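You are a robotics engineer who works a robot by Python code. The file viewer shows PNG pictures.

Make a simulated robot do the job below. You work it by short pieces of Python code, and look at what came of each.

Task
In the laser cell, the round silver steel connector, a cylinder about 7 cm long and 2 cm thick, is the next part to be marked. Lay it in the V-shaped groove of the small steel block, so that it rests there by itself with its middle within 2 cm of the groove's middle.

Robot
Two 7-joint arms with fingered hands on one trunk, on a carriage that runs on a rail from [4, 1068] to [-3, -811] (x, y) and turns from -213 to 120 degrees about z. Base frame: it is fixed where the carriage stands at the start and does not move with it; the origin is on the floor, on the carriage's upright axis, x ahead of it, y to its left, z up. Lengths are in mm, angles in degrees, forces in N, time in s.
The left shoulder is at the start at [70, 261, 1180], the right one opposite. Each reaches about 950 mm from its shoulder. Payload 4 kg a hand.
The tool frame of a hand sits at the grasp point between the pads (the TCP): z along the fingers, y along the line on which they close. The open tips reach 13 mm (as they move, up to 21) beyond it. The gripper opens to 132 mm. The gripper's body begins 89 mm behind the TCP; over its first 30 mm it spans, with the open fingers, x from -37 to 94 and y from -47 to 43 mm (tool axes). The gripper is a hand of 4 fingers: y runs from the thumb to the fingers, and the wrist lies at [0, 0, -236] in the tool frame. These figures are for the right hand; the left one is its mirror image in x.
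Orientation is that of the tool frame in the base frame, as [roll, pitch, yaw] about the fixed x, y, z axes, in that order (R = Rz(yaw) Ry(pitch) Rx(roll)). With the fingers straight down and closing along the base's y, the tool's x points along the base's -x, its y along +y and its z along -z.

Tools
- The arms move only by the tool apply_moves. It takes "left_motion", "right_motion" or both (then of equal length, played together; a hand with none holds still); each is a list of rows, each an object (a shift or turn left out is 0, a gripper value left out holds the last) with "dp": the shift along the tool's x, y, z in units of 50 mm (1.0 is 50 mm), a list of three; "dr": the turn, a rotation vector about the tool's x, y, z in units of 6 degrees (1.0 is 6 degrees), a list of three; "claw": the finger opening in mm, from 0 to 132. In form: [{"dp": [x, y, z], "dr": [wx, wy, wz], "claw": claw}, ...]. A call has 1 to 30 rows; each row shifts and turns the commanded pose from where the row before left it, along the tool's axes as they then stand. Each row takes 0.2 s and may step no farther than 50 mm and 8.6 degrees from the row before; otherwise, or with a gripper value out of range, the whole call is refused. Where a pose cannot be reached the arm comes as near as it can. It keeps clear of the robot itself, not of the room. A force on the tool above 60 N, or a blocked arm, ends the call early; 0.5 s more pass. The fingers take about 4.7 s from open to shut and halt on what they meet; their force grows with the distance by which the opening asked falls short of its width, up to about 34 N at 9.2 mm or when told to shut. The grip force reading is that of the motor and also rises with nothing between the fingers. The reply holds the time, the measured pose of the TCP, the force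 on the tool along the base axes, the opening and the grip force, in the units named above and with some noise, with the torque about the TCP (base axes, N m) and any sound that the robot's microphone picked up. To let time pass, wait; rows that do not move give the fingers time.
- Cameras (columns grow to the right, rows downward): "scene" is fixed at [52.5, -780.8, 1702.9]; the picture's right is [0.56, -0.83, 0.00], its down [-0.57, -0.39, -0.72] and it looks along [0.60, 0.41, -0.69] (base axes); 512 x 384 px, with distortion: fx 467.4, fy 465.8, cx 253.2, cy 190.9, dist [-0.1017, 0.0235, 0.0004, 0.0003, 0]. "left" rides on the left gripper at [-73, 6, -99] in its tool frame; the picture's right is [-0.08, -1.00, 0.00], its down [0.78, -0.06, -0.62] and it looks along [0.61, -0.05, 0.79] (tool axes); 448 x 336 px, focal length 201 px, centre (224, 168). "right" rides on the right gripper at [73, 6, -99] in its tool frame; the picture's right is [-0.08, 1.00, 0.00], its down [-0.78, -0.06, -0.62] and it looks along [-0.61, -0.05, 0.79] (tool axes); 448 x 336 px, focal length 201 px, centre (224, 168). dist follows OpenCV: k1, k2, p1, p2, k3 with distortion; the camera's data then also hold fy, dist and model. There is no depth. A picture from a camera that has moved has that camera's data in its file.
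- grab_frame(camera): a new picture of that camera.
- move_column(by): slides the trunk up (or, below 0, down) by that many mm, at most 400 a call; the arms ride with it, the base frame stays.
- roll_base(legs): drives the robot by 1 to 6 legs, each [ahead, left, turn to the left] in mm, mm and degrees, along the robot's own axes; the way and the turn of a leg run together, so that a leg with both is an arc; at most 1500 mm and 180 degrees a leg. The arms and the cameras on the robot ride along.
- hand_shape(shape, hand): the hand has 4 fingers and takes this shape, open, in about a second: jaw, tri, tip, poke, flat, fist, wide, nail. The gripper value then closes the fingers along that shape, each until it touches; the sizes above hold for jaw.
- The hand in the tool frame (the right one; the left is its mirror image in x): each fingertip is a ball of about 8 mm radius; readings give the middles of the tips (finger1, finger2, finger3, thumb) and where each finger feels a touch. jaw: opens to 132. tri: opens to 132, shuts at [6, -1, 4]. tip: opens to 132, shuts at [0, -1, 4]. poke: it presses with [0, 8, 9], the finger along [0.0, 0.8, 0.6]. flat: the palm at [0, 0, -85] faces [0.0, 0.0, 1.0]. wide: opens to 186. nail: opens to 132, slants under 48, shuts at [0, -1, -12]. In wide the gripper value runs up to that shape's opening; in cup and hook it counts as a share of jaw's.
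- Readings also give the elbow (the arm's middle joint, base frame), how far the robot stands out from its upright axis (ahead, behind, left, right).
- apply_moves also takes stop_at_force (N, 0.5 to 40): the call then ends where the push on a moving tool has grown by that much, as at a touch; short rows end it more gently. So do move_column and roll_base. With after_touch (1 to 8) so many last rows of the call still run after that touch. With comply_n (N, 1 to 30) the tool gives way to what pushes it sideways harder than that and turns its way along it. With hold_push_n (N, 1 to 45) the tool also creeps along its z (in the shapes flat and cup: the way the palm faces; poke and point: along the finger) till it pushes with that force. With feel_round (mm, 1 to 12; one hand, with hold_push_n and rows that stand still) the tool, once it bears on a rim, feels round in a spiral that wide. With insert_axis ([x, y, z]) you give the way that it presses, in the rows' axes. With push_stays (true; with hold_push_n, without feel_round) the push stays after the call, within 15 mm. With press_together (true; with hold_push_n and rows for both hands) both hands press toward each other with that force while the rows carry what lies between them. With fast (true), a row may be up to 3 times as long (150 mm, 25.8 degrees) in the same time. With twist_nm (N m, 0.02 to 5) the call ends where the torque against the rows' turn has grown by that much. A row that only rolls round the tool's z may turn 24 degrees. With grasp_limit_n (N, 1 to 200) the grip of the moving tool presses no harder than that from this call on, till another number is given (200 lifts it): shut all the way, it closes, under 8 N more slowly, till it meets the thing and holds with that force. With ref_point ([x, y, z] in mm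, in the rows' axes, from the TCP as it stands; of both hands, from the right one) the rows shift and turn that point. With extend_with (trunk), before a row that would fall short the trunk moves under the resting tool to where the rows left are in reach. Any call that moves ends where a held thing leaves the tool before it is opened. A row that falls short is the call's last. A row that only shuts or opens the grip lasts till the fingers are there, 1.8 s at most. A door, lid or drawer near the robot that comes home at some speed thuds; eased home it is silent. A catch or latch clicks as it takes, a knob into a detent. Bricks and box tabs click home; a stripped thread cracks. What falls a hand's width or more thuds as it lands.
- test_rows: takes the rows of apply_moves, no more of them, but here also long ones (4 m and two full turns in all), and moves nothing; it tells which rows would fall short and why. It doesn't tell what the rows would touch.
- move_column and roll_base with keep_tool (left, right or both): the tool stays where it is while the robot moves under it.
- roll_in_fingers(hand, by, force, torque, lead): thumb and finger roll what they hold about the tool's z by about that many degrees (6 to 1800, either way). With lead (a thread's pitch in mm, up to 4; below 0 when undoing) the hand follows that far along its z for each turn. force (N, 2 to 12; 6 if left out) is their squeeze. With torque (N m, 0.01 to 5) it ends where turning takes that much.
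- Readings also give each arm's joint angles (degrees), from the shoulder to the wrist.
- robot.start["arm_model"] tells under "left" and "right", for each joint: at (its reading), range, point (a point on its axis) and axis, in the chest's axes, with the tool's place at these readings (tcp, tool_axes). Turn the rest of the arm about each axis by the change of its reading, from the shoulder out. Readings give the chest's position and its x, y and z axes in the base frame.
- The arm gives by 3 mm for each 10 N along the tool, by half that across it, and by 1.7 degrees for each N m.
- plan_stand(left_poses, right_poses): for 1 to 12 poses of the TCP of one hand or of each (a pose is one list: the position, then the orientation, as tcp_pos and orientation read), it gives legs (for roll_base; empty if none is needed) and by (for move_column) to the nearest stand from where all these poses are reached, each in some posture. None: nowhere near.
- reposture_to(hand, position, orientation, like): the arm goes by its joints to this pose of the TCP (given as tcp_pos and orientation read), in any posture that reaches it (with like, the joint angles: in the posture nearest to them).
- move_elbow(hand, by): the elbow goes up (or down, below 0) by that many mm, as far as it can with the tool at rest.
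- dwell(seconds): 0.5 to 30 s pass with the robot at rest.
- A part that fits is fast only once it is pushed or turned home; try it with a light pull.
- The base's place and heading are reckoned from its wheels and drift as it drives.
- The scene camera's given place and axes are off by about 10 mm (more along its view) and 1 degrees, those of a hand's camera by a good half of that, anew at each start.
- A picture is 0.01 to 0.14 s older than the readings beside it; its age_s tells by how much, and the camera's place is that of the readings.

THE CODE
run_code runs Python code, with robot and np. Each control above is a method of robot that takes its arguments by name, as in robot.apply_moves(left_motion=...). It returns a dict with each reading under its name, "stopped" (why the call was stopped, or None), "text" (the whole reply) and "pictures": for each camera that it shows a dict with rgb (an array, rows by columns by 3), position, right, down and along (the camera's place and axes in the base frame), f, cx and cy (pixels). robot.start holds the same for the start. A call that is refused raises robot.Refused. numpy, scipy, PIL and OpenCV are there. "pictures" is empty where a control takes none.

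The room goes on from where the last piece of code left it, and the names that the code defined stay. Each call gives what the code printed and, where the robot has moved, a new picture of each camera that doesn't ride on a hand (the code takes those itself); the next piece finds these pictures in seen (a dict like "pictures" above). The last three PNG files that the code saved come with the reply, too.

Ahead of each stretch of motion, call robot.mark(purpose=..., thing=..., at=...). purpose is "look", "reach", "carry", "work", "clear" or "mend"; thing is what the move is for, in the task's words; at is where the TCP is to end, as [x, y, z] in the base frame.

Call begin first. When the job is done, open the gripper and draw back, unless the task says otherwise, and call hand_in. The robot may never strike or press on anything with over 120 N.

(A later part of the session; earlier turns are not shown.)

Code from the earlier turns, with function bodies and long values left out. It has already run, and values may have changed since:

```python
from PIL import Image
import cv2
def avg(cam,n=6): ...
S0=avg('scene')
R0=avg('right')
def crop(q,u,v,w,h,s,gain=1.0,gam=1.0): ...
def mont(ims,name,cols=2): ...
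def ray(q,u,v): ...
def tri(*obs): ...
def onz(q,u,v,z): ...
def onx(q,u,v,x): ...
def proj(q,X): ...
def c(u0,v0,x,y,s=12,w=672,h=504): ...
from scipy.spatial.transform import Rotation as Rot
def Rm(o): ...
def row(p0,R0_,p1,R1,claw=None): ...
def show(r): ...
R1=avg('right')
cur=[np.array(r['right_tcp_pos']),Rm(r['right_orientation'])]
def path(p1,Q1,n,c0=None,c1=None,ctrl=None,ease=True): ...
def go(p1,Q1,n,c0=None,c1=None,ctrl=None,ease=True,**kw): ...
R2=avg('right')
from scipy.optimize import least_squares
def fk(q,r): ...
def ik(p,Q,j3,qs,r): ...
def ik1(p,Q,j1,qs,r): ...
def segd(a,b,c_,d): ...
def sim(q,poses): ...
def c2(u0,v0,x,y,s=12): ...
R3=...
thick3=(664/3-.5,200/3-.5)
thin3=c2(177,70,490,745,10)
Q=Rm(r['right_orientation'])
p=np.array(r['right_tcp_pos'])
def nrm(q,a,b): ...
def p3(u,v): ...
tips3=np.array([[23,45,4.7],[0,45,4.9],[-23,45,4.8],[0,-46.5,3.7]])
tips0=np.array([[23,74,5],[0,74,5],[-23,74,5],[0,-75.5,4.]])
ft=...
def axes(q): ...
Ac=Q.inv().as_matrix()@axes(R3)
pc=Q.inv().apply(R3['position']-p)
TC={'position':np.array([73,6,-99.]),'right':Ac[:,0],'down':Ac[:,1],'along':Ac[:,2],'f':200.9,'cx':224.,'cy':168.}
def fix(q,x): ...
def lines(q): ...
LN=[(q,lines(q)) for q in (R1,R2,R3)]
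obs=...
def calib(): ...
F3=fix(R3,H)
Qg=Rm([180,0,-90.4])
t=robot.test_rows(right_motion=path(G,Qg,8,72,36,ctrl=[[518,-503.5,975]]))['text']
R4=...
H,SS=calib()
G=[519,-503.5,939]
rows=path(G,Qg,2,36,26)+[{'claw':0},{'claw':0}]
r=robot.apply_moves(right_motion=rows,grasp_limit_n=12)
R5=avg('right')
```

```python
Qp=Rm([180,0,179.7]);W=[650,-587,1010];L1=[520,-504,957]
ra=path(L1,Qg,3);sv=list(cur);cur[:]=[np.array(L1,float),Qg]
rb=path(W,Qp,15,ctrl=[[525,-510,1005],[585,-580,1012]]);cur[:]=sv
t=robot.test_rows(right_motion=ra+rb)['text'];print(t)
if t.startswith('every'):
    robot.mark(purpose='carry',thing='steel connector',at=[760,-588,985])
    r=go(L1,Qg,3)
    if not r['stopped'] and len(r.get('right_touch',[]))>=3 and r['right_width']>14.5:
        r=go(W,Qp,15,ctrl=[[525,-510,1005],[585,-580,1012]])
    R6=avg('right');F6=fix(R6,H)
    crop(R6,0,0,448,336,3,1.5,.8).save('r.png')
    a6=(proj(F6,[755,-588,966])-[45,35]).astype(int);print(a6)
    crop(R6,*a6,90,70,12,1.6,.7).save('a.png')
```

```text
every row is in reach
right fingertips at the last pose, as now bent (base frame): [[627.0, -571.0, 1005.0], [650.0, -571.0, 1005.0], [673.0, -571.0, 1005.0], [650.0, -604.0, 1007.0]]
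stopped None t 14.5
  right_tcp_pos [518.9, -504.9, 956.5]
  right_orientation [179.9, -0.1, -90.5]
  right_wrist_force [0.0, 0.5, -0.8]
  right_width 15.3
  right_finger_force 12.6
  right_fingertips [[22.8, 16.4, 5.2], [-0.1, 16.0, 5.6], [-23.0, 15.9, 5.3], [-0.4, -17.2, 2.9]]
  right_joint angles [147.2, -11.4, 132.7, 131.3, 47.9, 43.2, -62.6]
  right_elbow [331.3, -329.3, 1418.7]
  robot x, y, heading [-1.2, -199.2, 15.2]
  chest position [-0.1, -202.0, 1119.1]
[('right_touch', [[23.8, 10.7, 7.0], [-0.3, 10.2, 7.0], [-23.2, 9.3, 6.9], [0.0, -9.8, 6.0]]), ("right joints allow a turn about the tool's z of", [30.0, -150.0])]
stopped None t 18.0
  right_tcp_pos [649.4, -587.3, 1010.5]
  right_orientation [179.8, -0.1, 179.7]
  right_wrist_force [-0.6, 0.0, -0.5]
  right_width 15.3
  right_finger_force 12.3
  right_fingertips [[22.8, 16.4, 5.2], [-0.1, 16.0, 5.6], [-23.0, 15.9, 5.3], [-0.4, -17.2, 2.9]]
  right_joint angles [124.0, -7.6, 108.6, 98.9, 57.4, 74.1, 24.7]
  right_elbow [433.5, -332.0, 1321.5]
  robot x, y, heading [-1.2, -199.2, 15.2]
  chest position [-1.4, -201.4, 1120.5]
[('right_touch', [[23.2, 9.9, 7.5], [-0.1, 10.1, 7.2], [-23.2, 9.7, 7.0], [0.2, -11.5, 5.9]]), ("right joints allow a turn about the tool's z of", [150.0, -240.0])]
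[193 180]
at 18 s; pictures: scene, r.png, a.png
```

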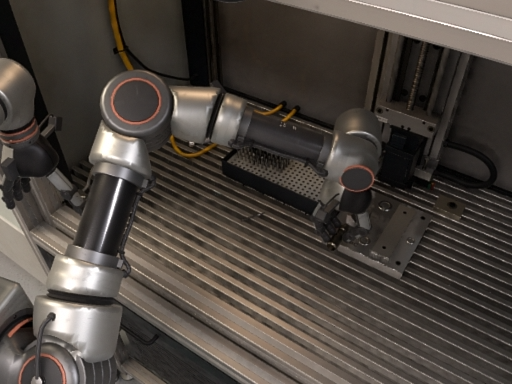

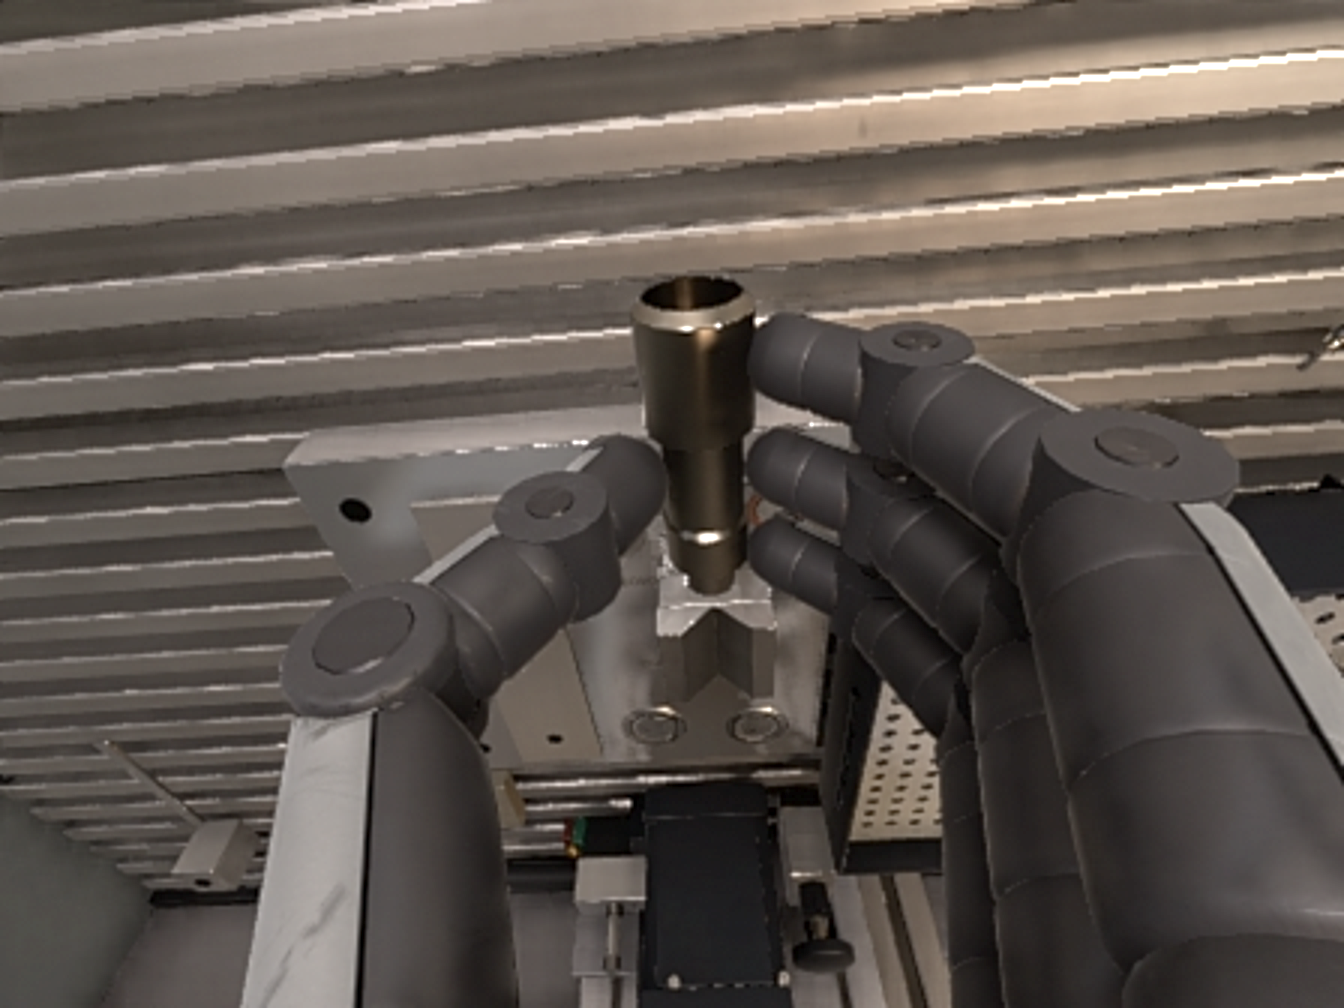

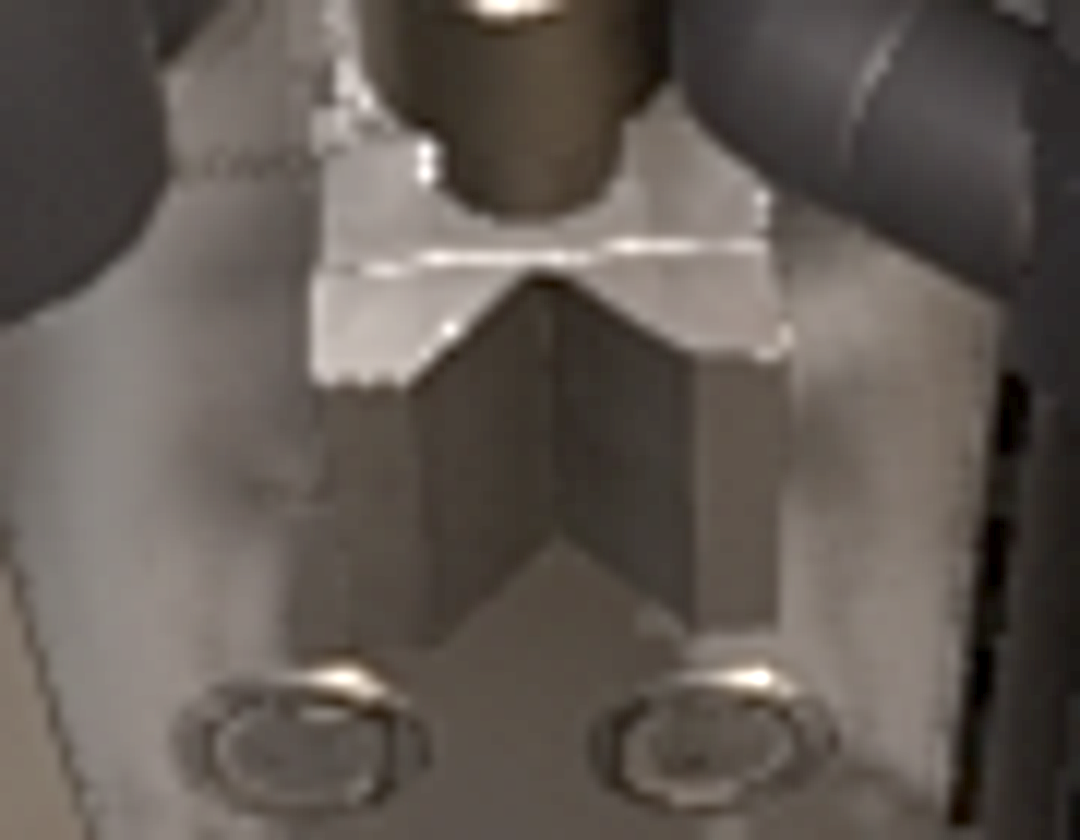

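```python
k=lambda x,y:c2(193,180,x,y)
obs['vb'].append((R6,k(540,272)));obs['fl'].append((R6,k(790,355)));obs['fr'].append((R6,k(313,388)))
obs['pr']=[(S0,(1203/3,820/3)),(R0,p3(556,768)),(R1,p3(551,733)),(R6,p3(283,465))]
H,SS=calib();F6=fix(R6,H)
for z in (969,972,975):
    print(z,[onz(F6,*k(*a),z) for a in [(313,388),(410,383),(692,358),(790,355),(440,648),(695,630),(778,625)]],onz(F6,*k(540,272),z-12),onz(F6,*k(558,538),z-12))
```

```text
[-7.18  1.17  3.65 -0.04 -0.07  0.32  6.44  0.18  2.16  0.11  0.16  0.61
  0.32] 21.195332943450815
thick [ 518.4 -538.5  933.3] [0.7 0.9 2.1]
thin [ 518.8 -469.3  932.9] [0.8 1.5 1.9]
vb [ 738.9 -588.3  961. ] [4.7 1.2 4.3]
fl [ 738.6 -567.6  972. ] [5.1 1.4 4.3]
fr [ 738.2 -607.9  973.1] [4.3 1.1 3.8]
pl [ 672.1 -544.3  947.2] [5.4 2.1 4.6]
pr [ 675.2 -722.4  945.3] [1.8 1.7 2.6]
[ 0.3 -0.1  0.2 -0.4  0.3 -0.2 -1.   0.8 -0.1  0.   0.1 -0.6 -0.1 -1.1
 -0.1  0.4  1.2  0.3  0.1  0.7 -0.2 -0.1 -0.1 -1.1  0.2  0.8  0.   0.2
 -0.  -0.7  0.2 -0.4 -1.2  0.  -0.4 -1.2  0.5  0.7  0.   0.  -0.4 -0.1
  0.2 -0.2 -0.  -0.2 -0.3  0.3 -0.   0.   0.3  0.2  0.1 -0.2 -0.2  0.1
  0.1  0.4  0.4  0.4  0.3 -0.5 -0.   0.3 -0.8 -0.5 -0.3  0.1]
969 [array([ 742.6, -608.4,  969. ]), array([ 742.8, -599.9,  969. ]), array([ 741.7, -575.3,  969. ]), array([ 742.1, -566.9,  969. ]), array([ 782.3, -600.1,  969. ]), array([ 781.6, -575.4,  969. ]), array([ 781.6, -567.4,  969. ])] [ 742.8 -587.9  957. ] [ 782.3 -587.9  957. ]
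972 [array([ 739., -608.,  972.]), array([ 739.2, -599.7,  972. ]), array([ 738.2, -575.6,  972. ]), array([ 738.5, -567.4,  972. ]), array([ 777.8, -599.9,  972. ]), array([ 777.2, -575.7,  972. ]), array([ 777.1, -567.8,  972. ])] [ 739.5 -587.9  960. ] [ 778.2 -587.9  960. ]
975 [array([ 735.5, -607.6,  975. ]), array([ 735.6, -599.4,  975. ]), array([ 734.6, -575.9,  975. ]), array([ 735. , -567.9,  975. ]), array([ 773.4, -599.6,  975. ]), array([ 772.8, -576. ,  975. ]), array([ 772.7, -568.3,  975. ])] [ 736.2 -587.9  963. ] [ 774.1 -587.9  963. ]
at 18 s; pictures: none, as the robot has not moved
```

```python
Qp=Rm([180,0,180]);W=[758,-587.7,996];ct=[[735,-587.7,1012]]
t=robot.test_rows(right_motion=path(W,Qp,8,ctrl=ct)+[{'dp':[0,0,.1]}]*4)['text'];print(t)
if t.startswith('every'):
    robot.mark(purpose='carry',thing='steel connector',at=[758,-587.7,985])
    r=go(W,Qp,8,ctrl=ct)
    R7=avg('right');F7=fix(R7,H);S7=avg('scene')
    crop(R7,0,0,448,336,3,1.5,.8).save('r.png')
    im=np.array(crop(R7,170,80,130,130,8,1.6,.7))
    for X in [[738.6,-567.6,972.5],[738.5,-607.9,972.5],[777.5,-567.7,972.5],[777.5,-607.9,972.5],[738.9,-588,960.5]]:
        cv2.drawMarker(im,tuple(int(k) for k in (proj(F7,X)+.5-[170,80])*8),(0,255,0),cv2.MARKER_CROSS,12,1)
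    Image.fromarray(im).save('a.png')
    crop(S7,315,185,80,70,10,1.6,.7).save('b.png')
```

```text
every row is in reach
right fingertips at the last pose, as now bent (base frame): [[735.0, -572.0, 971.0], [758.0, -572.0, 971.0], [781.0, -572.0, 971.0], [758.0, -605.0, 973.0]]
stopped None t 19.9
  right_tcp_pos [757.8, -588.4, 996.0]
  right_orientation [179.9, -0.1, 179.7]
  right_wrist_force [0.4, -0.1, -0.4]
  right_width 15.3
  right_finger_force 12.2
  right_fingertips [[22.8, 16.4, 5.2], [-0.1, 16.0, 5.6], [-23.0, 15.9, 5.3], [-0.4, -17.2, 2.9]]
  right_joint angles [114.5, 3.4, 109.0, 68.7, 59.5, 81.7, 39.9]
  right_elbow [478.7, -394.3, 1265.4]
  robot x, y, heading [-1.2, -199.2, 15.2]
  chest position [-1.3, -201.3, 1120.0]
[('right_touch', [[22.7, 10.4, 8.0], [-0.1, 10.4, 6.4], [-23.0, 10.7, 7.4], [-0.1, -11.6, 5.7]]), ("right joints allow a turn about the tool's z of", [130.0, -230.0])]
at 20 s; pictures: scene, r.png, a.png, b.png
```

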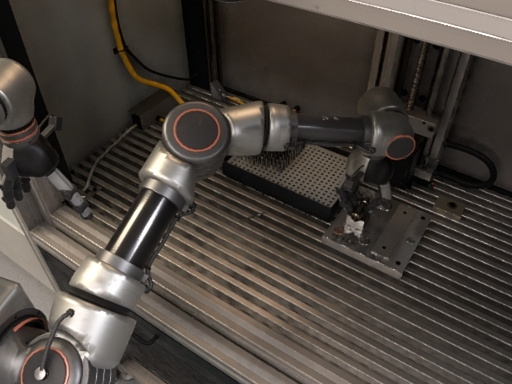

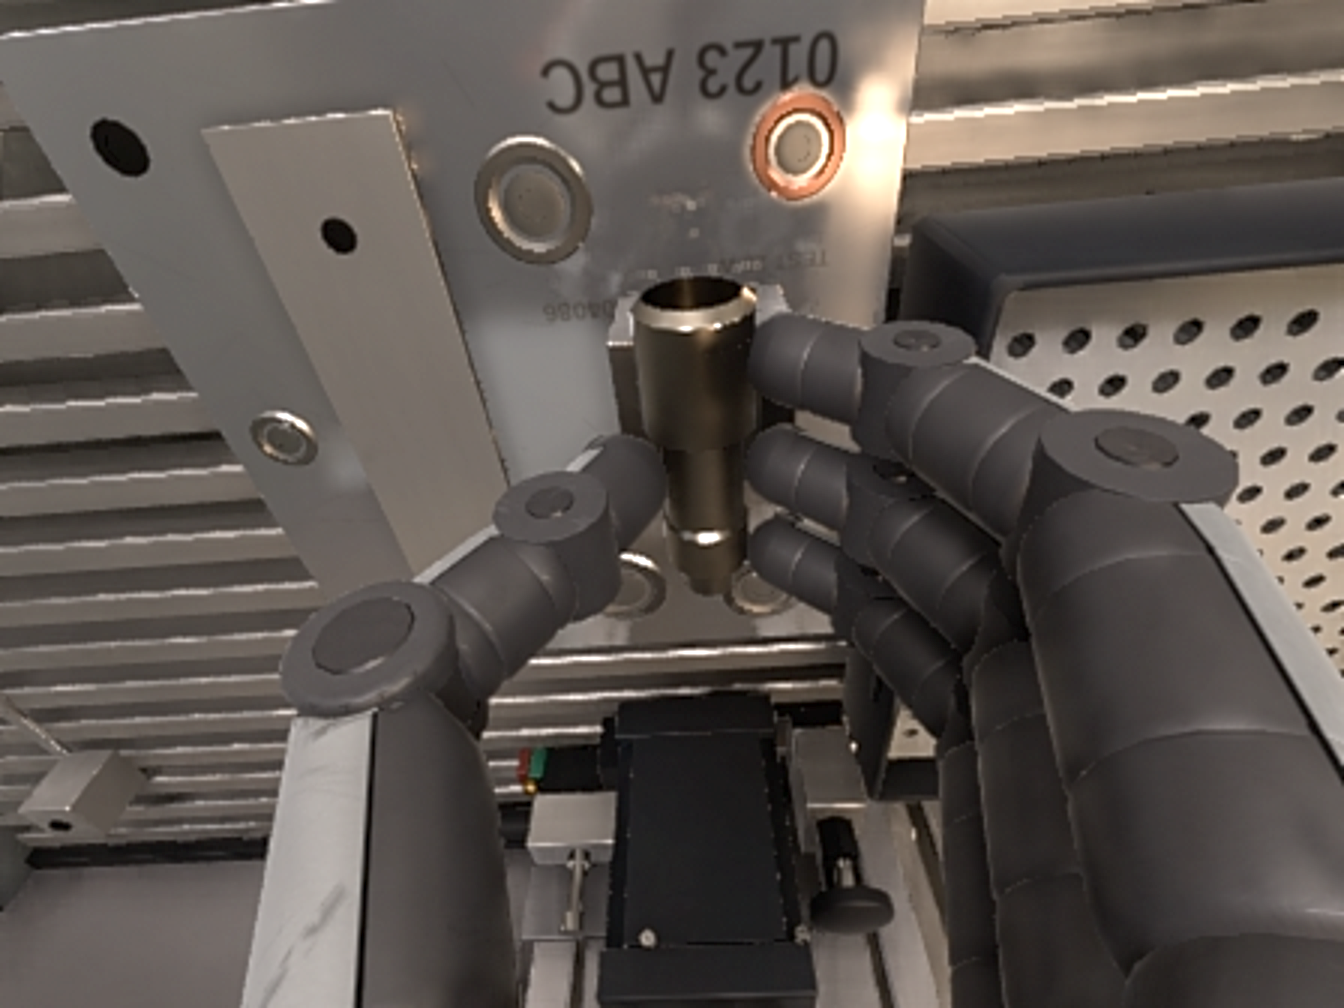

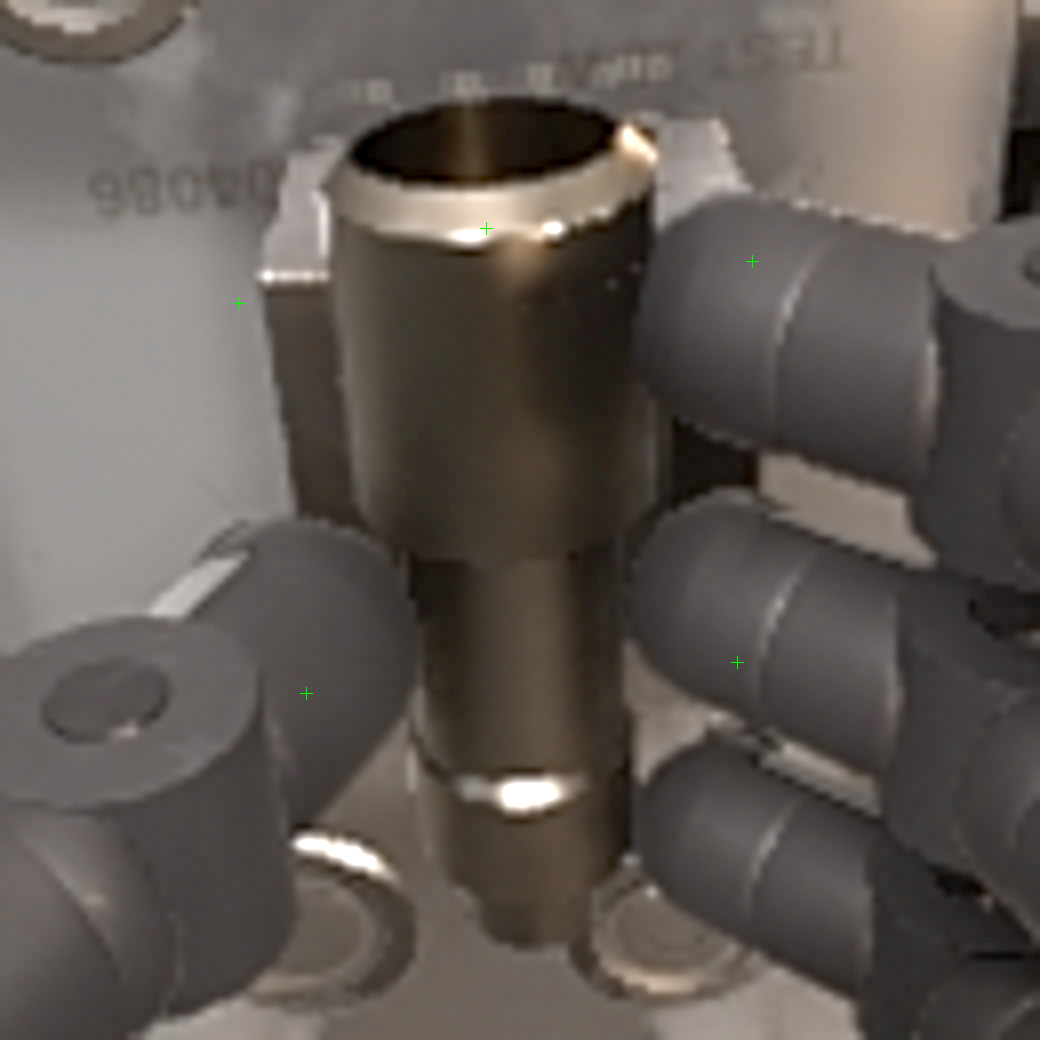

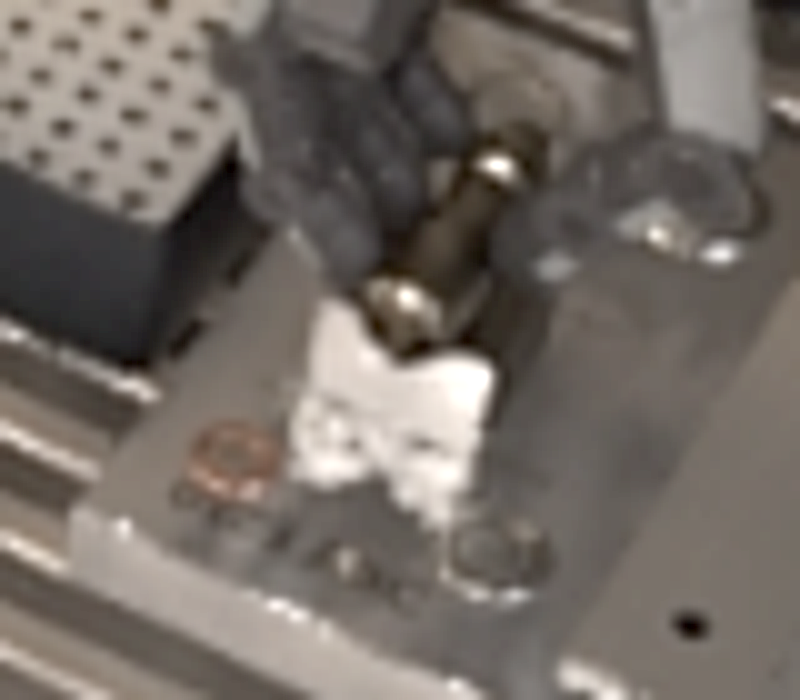

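```python
k7=lambda x,y:c2(170,80,x,y,8)
obs['fr'].append((R7,k7(260,277)))
obs['bl']=[(R7,k7(722,119)),(R1,c(204,254,1125,122))]
obs['br']=[(R7,k7(288,153)),(R1,c(204,254,947,114))]
obs['hole']=[(R7,p3(120,147)),(R6,p3(354,510)),(S0,p3(1194,789)),(R1,p3(568,752))]
H,SS=calib();F7=fix(R7,H);F6=fix(R6,H)
for z in (971,973,975):
    print(z,[onz(F7,*k7(*a),z) for a in [(260,277),(297,515),(758,470)]],onz(F6,*k(313,388),z),onz(F6,*k(778,625),z))
Q=Rm(r['right_orientation']);p=np.array(r['right_tcp_pos'])
print(onz(F7,*k7(488,140),p[2]-6.5),onz(F7,*k7(530,915),p[2]-6.5))
```

```text
[-7.42  1.36  3.84 -0.04  0.04  0.15  6.65  0.02  2.12  0.09  0.1   0.56
  0.11] 25.025162281372136
thick [ 518.6 -538.1  932.7] [0.7 0.9 2.1]
thin [ 518.7 -468.5  932.3] [0.8 1.6 1.9]
vb [ 738.  -587.7  961.7] [4.5 1.2 4. ]
fl [ 737.9 -567.   972.6] [4.8 1.4 4.1]
fr [ 736.2 -606.4  974.4] [1.4 1.  2.2]
pl [ 671.7 -543.4  947.4] [5.6 2.2 4.7]
pr [ 675.1 -721.6  945.8] [1.8 1.5 2.5]
bl [ 736.8 -566.3  945.2] [1.7 1.2 3.9]
br [ 735.9 -605.6  947.2] [1.6 1.  3.7]
hole [ 696.4 -705.7  945.5] [0.9 1.3 1.7]
[ 0.5 -0.2  0.3 -0.5  0.3 -0.2 -1.   0.5  0.1  0.1  0.1 -0.5 -0.1 -1.
 -0.2  0.1  1.5  0.3 -0.2  0.6 -0.5 -0.1 -0.1 -1.3  0.2  0.9  0.   0.3
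  0.  -0.8  0.1 -0.5 -1.4  0.  -0.3 -1.3  0.5  0.9  0.   0.  -0.3 -0.1
 -0.2 -0.1 -0.3 -0.1 -0.   0.1  0.1  0.  -0.1  0.2 -0.2 -0.1  0.2 -0.1
 -0.6  0.3  0.2  0.5  0.4 -0.3  0.8 -0.2 -0.9  0.4 -0.8 -0.6]
971 [array([ 737.4, -606.3,  971. ]), array([ 759.3, -606.3,  971. ]), array([ 758.2, -566.3,  971. ])] [ 740.5 -607.8  971. ] [ 778.7 -567.3  971. ]
973 [array([ 736.6, -606. ,  973. ]), array([ 758.1, -606. ,  973. ]), array([ 757.1, -566.7,  973. ])] [ 738.1 -607.6  973. ] [ 775.7 -567.6  973. ]
975 [array([ 735.7, -605.7,  975. ]), array([ 756.9, -605.7,  975. ]), array([ 755.9, -567. ,  975. ])] [ 735.7 -607.3  975. ] [ 772.8 -567.9  975. ]
[ 721.9 -587.8  989.5] [ 791.6 -588.4  989.5]
at 20 s; pictures: none, as the robot has not moved
```

```python
robot.mark(purpose='carry',thing='steel connector',at=[757,-586.2,986])
rows=path([757,-586.2,990],Qp,2,ease=False)+[{'dp':[0,0,.025]}]*7
r=robot.apply_moves(right_motion=rows,stop_at_force=2.0);print(r['text'])
cur[0]=np.array(r['right_tcp_pos'])
R8=avg('right');S8=avg('scene')
crop(R8,170,80,130,130,8,1.6,.7).save('a.png')
crop(S8,315,185,80,70,10,1.6,.7).save('b.png')
```

```text
t: 22.0
left_tcp_pos: [332.3, -158.5, 1122.6]
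left_orientation: [-179.9, -0.1, -164.8]
left_wrist_force: [0.1, -0.1, -0.3]
left_torque: [0.01, 0.0, 0.0]
left_width: 132.0
left_finger_force: 0.0
left_shape: jaw
left_fingertips: [[-23.0, 73.8, 5.3], [-1.0, 74.1, 5.0], [23.0, 73.7, 4.4], [-0.3, -76.0, 4.1]]
left_joint angles: [158.7, 3.5, -106.3, 112.8, 156.5, -66.2, 172.5]
left_elbow: [139.5, 99.1, 1464.7]
right_tcp_pos: [757.7, -586.6, 987.4]
right_orientation: [179.9, 0.0, 179.8]
right_wrist_force: [0.4, 0.3, 0.9]
right_torque: [-0.01, -0.01, 0.0]
right_width: 14.9
right_finger_force: 5.5
right_shape: jaw
right_fingertips: [[23.8, 14.5, 5.4], [-0.5, 15.2, 4.2], [-22.5, 15.2, 4.4], [-0.1, -16.8, 4.2]]
right_touch: [[22.7, 8.8, 7.3], [-0.1, 8.9, 7.2], [-22.9, 9.2, 7.0], [0.6, -9.5, 6.7]]
right_joint angles: [114.0, 2.8, 109.5, 70.1, 60.1, 80.5, 39.4]
right_elbow: [477.5, -392.6, 1262.3]
right joints allow a turn about the tool's z of: [140.0, -230.0]
trunk travel left (down, up): [-598.0, 342.0]
robot x, y, heading: [-1.2, -199.2, 15.2]
stands out: [677.0, 336.0, 1458.0, 823.0]
chest position: [-1.6, -201.1, 1120.0]
chest axes: [[0.9646, 0.2636, 0.0], [-0.2636, 0.9646, -0.0001], [-0.0001, 0.0001, 1.0]]
stopped in row 8 (right hand): the force on the tool changed by as much as was asked; the commanded pose now lies on the row's line, as far along as the tool got
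at 22 s; pictures: scene, a.png, b.png
```

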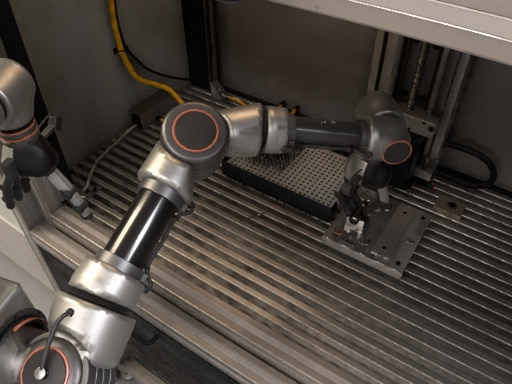

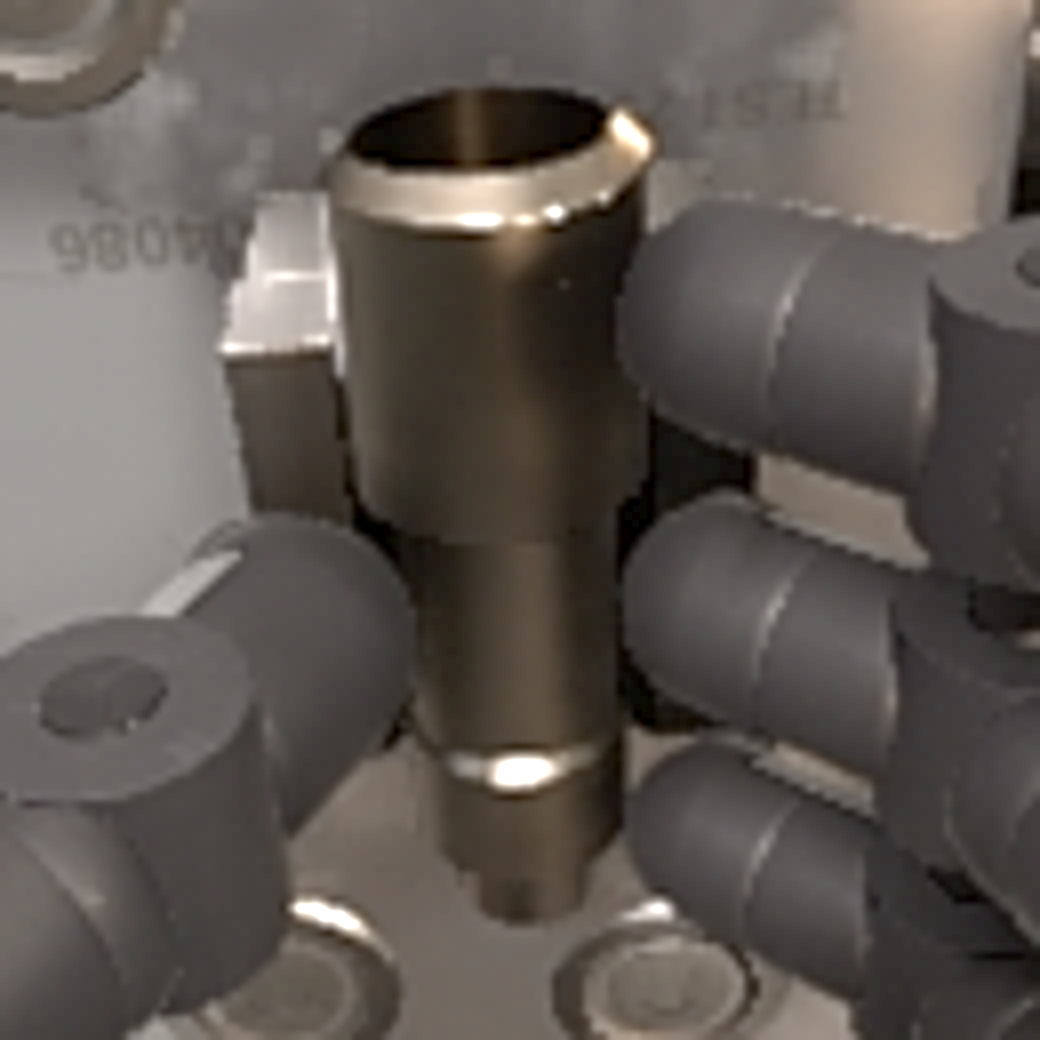

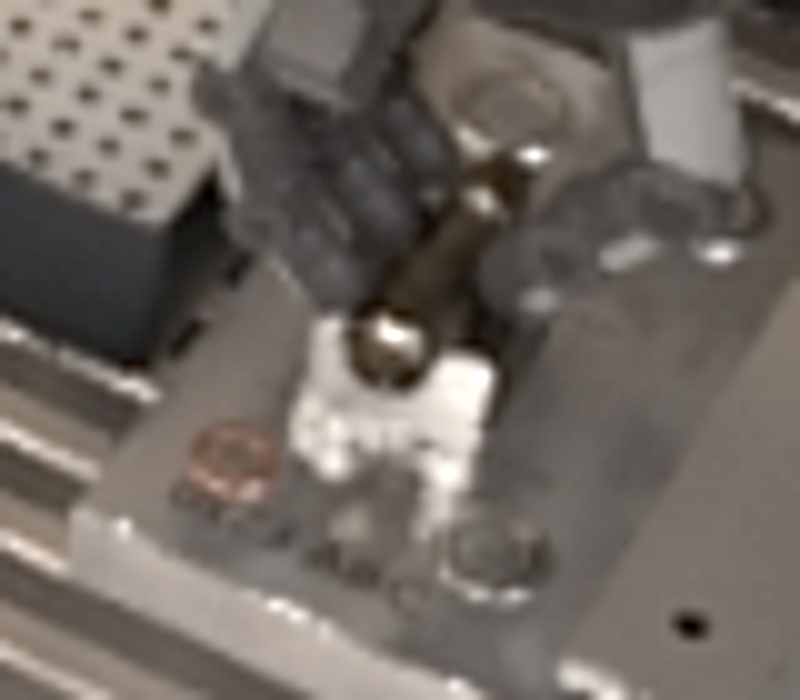

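```python
robot.mark(purpose='clear',thing='steel connector',at=[757.7,-586.6,988.5])
r=robot.apply_moves(right_motion=[{'claw':19},{'claw':24,'dp':[0,0,-.01]},{'claw':30,'dp':[0,0,-.015]}]);show(r)
cur[0]=np.array(r['right_tcp_pos'])
R9=avg('right')
crop(R9,170,80,130,130,8,1.6,.7).save('a.png')
E=[610,-600,1070];ct=[[758,-586.6,1060]]
print(robot.test_rows(right_motion=path(E,Qp,10,30,80,ctrl=ct))['text'])
```

```text
stopped None t 23.7
  right_tcp_pos [756.9, -586.0, 986.2]
  right_orientation [179.9, 0.0, 179.8]
  right_wrist_force [-0.4, 0.3, 0.2]
  right_width 28.2
  right_finger_force 0.0
  right_fingertips [[22.6, 23.6, 4.4], [-0.2, 22.8, 6.0], [-23.0, 22.5, 4.9], [0.0, -23.6, 3.9]]
  right_joint angles [114.0, 2.8, 109.5, 70.1, 60.1, 80.6, 39.4]
  right_elbow [477.5, -392.6, 1262.3]
  robot x, y, heading [-1.2, -199.2, 15.2]
  chest position [-1.5, -201.2, 1120.0]
[("right joints allow a turn about the tool's z of", [130.0, -230.0])]
every row is in reach
right fingertips at the last pose, as now bent (base frame): [[587.0, -577.0, 1065.0], [610.0, -577.0, 1065.0], [633.0, -577.0, 1065.0], [610.0, -624.0, 1066.0]]
at 24 s; pictures: scene, a.png
```

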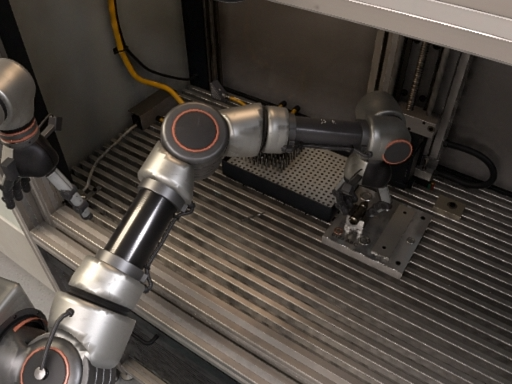

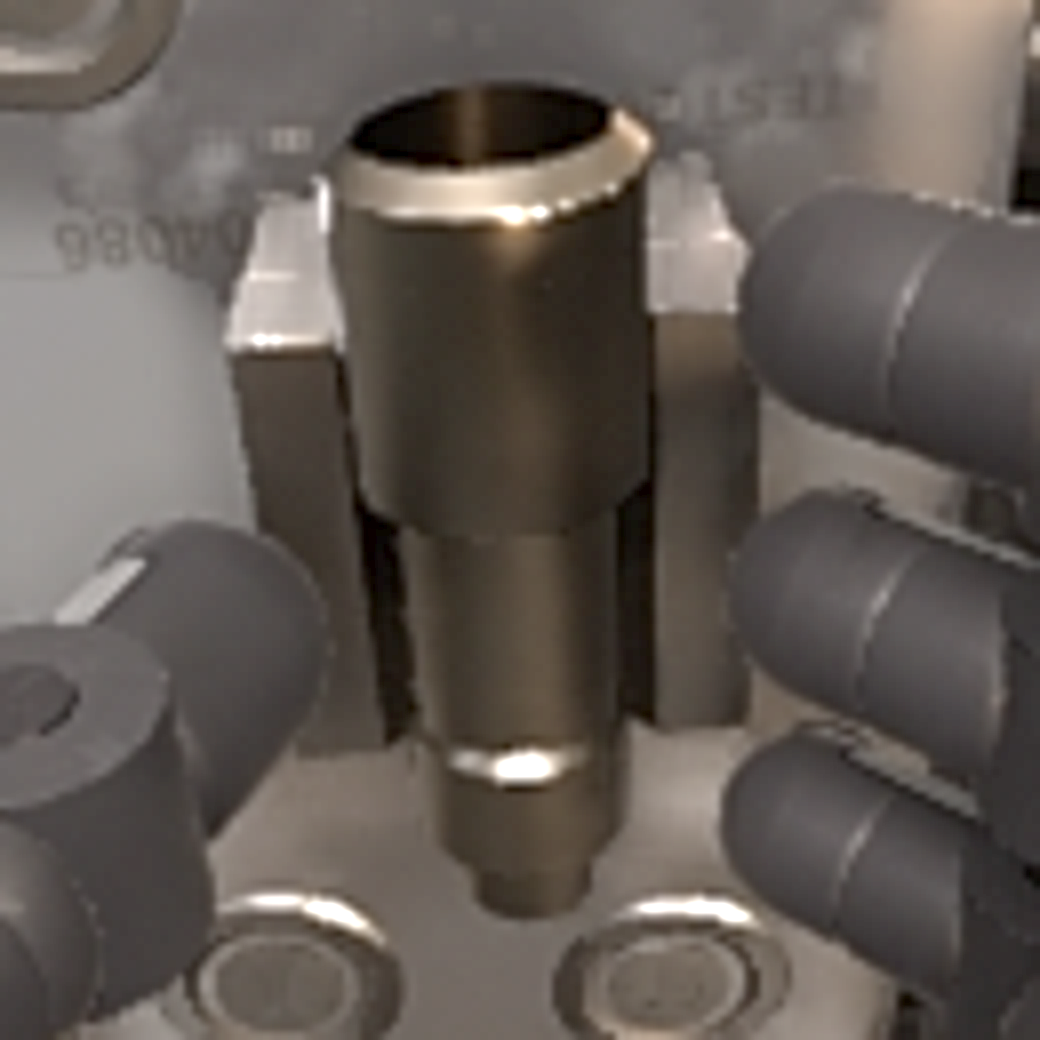

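```python
robot.mark(purpose='clear',thing='steel connector',at=E)
r=go(E,Qp,12,30,95,ctrl=[[757,-586,1060]])
R10=avg('right');S10=avg('scene');F10=fix(R10,H);F9=fix(R9,H)
print('ends',onz(F9,*k7(482,124),977),onz(F9,*k7(531,888),977))
print('block',[onz(F9,*k7(*a),974) for a in [(228,348),(298,757),(748,722)]])
a=(proj(F10,[756,-586,975])-[40,35]).astype(int)
mont([crop(R10,*a,80,70,9,1.6,.7),crop(S10,315,185,80,70,9,1.6,.7)],'a.png')
```

```text
stopped None t 26.6
  right_tcp_pos [608.6, -599.5, 1071.4]
  right_orientation [179.8, 0.1, 179.9]
  right_wrist_force [-0.6, -0.5, -0.1]
  right_width 93.3
  right_finger_force 0.1
  right_fingertips [[23.1, 54.5, 5.8], [-0.2, 54.3, 6.0], [-23.7, 54.5, 5.3], [-0.2, -56.5, 3.9]]
  right_joint angles [130.2, -9.4, 103.2, 102.1, 51.8, 78.4, 21.7]
  right_elbow [405.2, -330.1, 1356.5]
  robot x, y, heading [-1.2, -199.2, 15.2]
  chest position [-1.6, -201.2, 1120.6]
[("right joints allow a turn about the tool's z of", [160.0, -240.0])]
ends [ 720.2 -586.8  977. ] [ 789.8 -586.8  977. ]
block [array([ 735.8, -606.3,  974. ]), array([ 774.9, -606.5,  974. ]), array([ 774.3, -567.1,  974. ])]
at 27 s; pictures: scene, a.png
```

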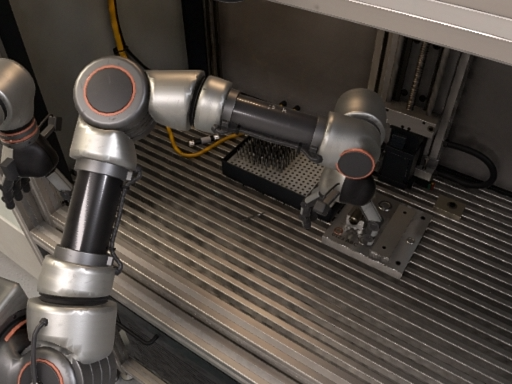

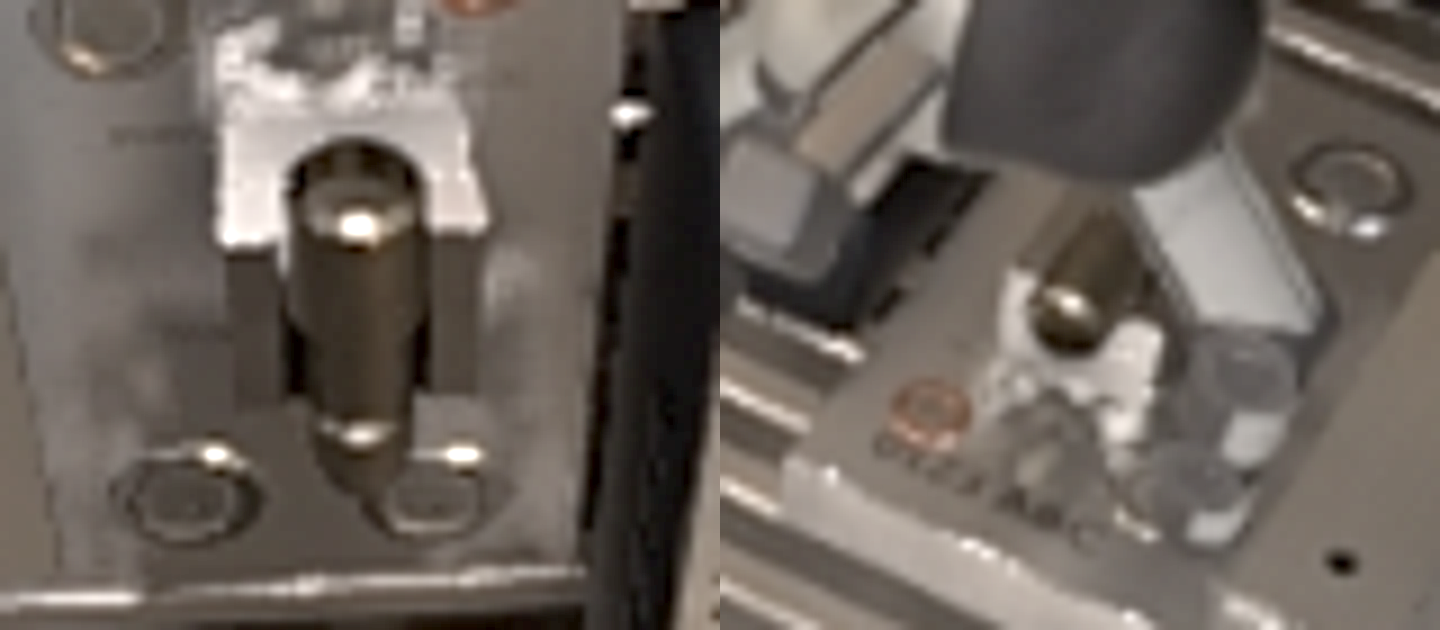

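Request:
hand_in()

```text
Handed in.
```

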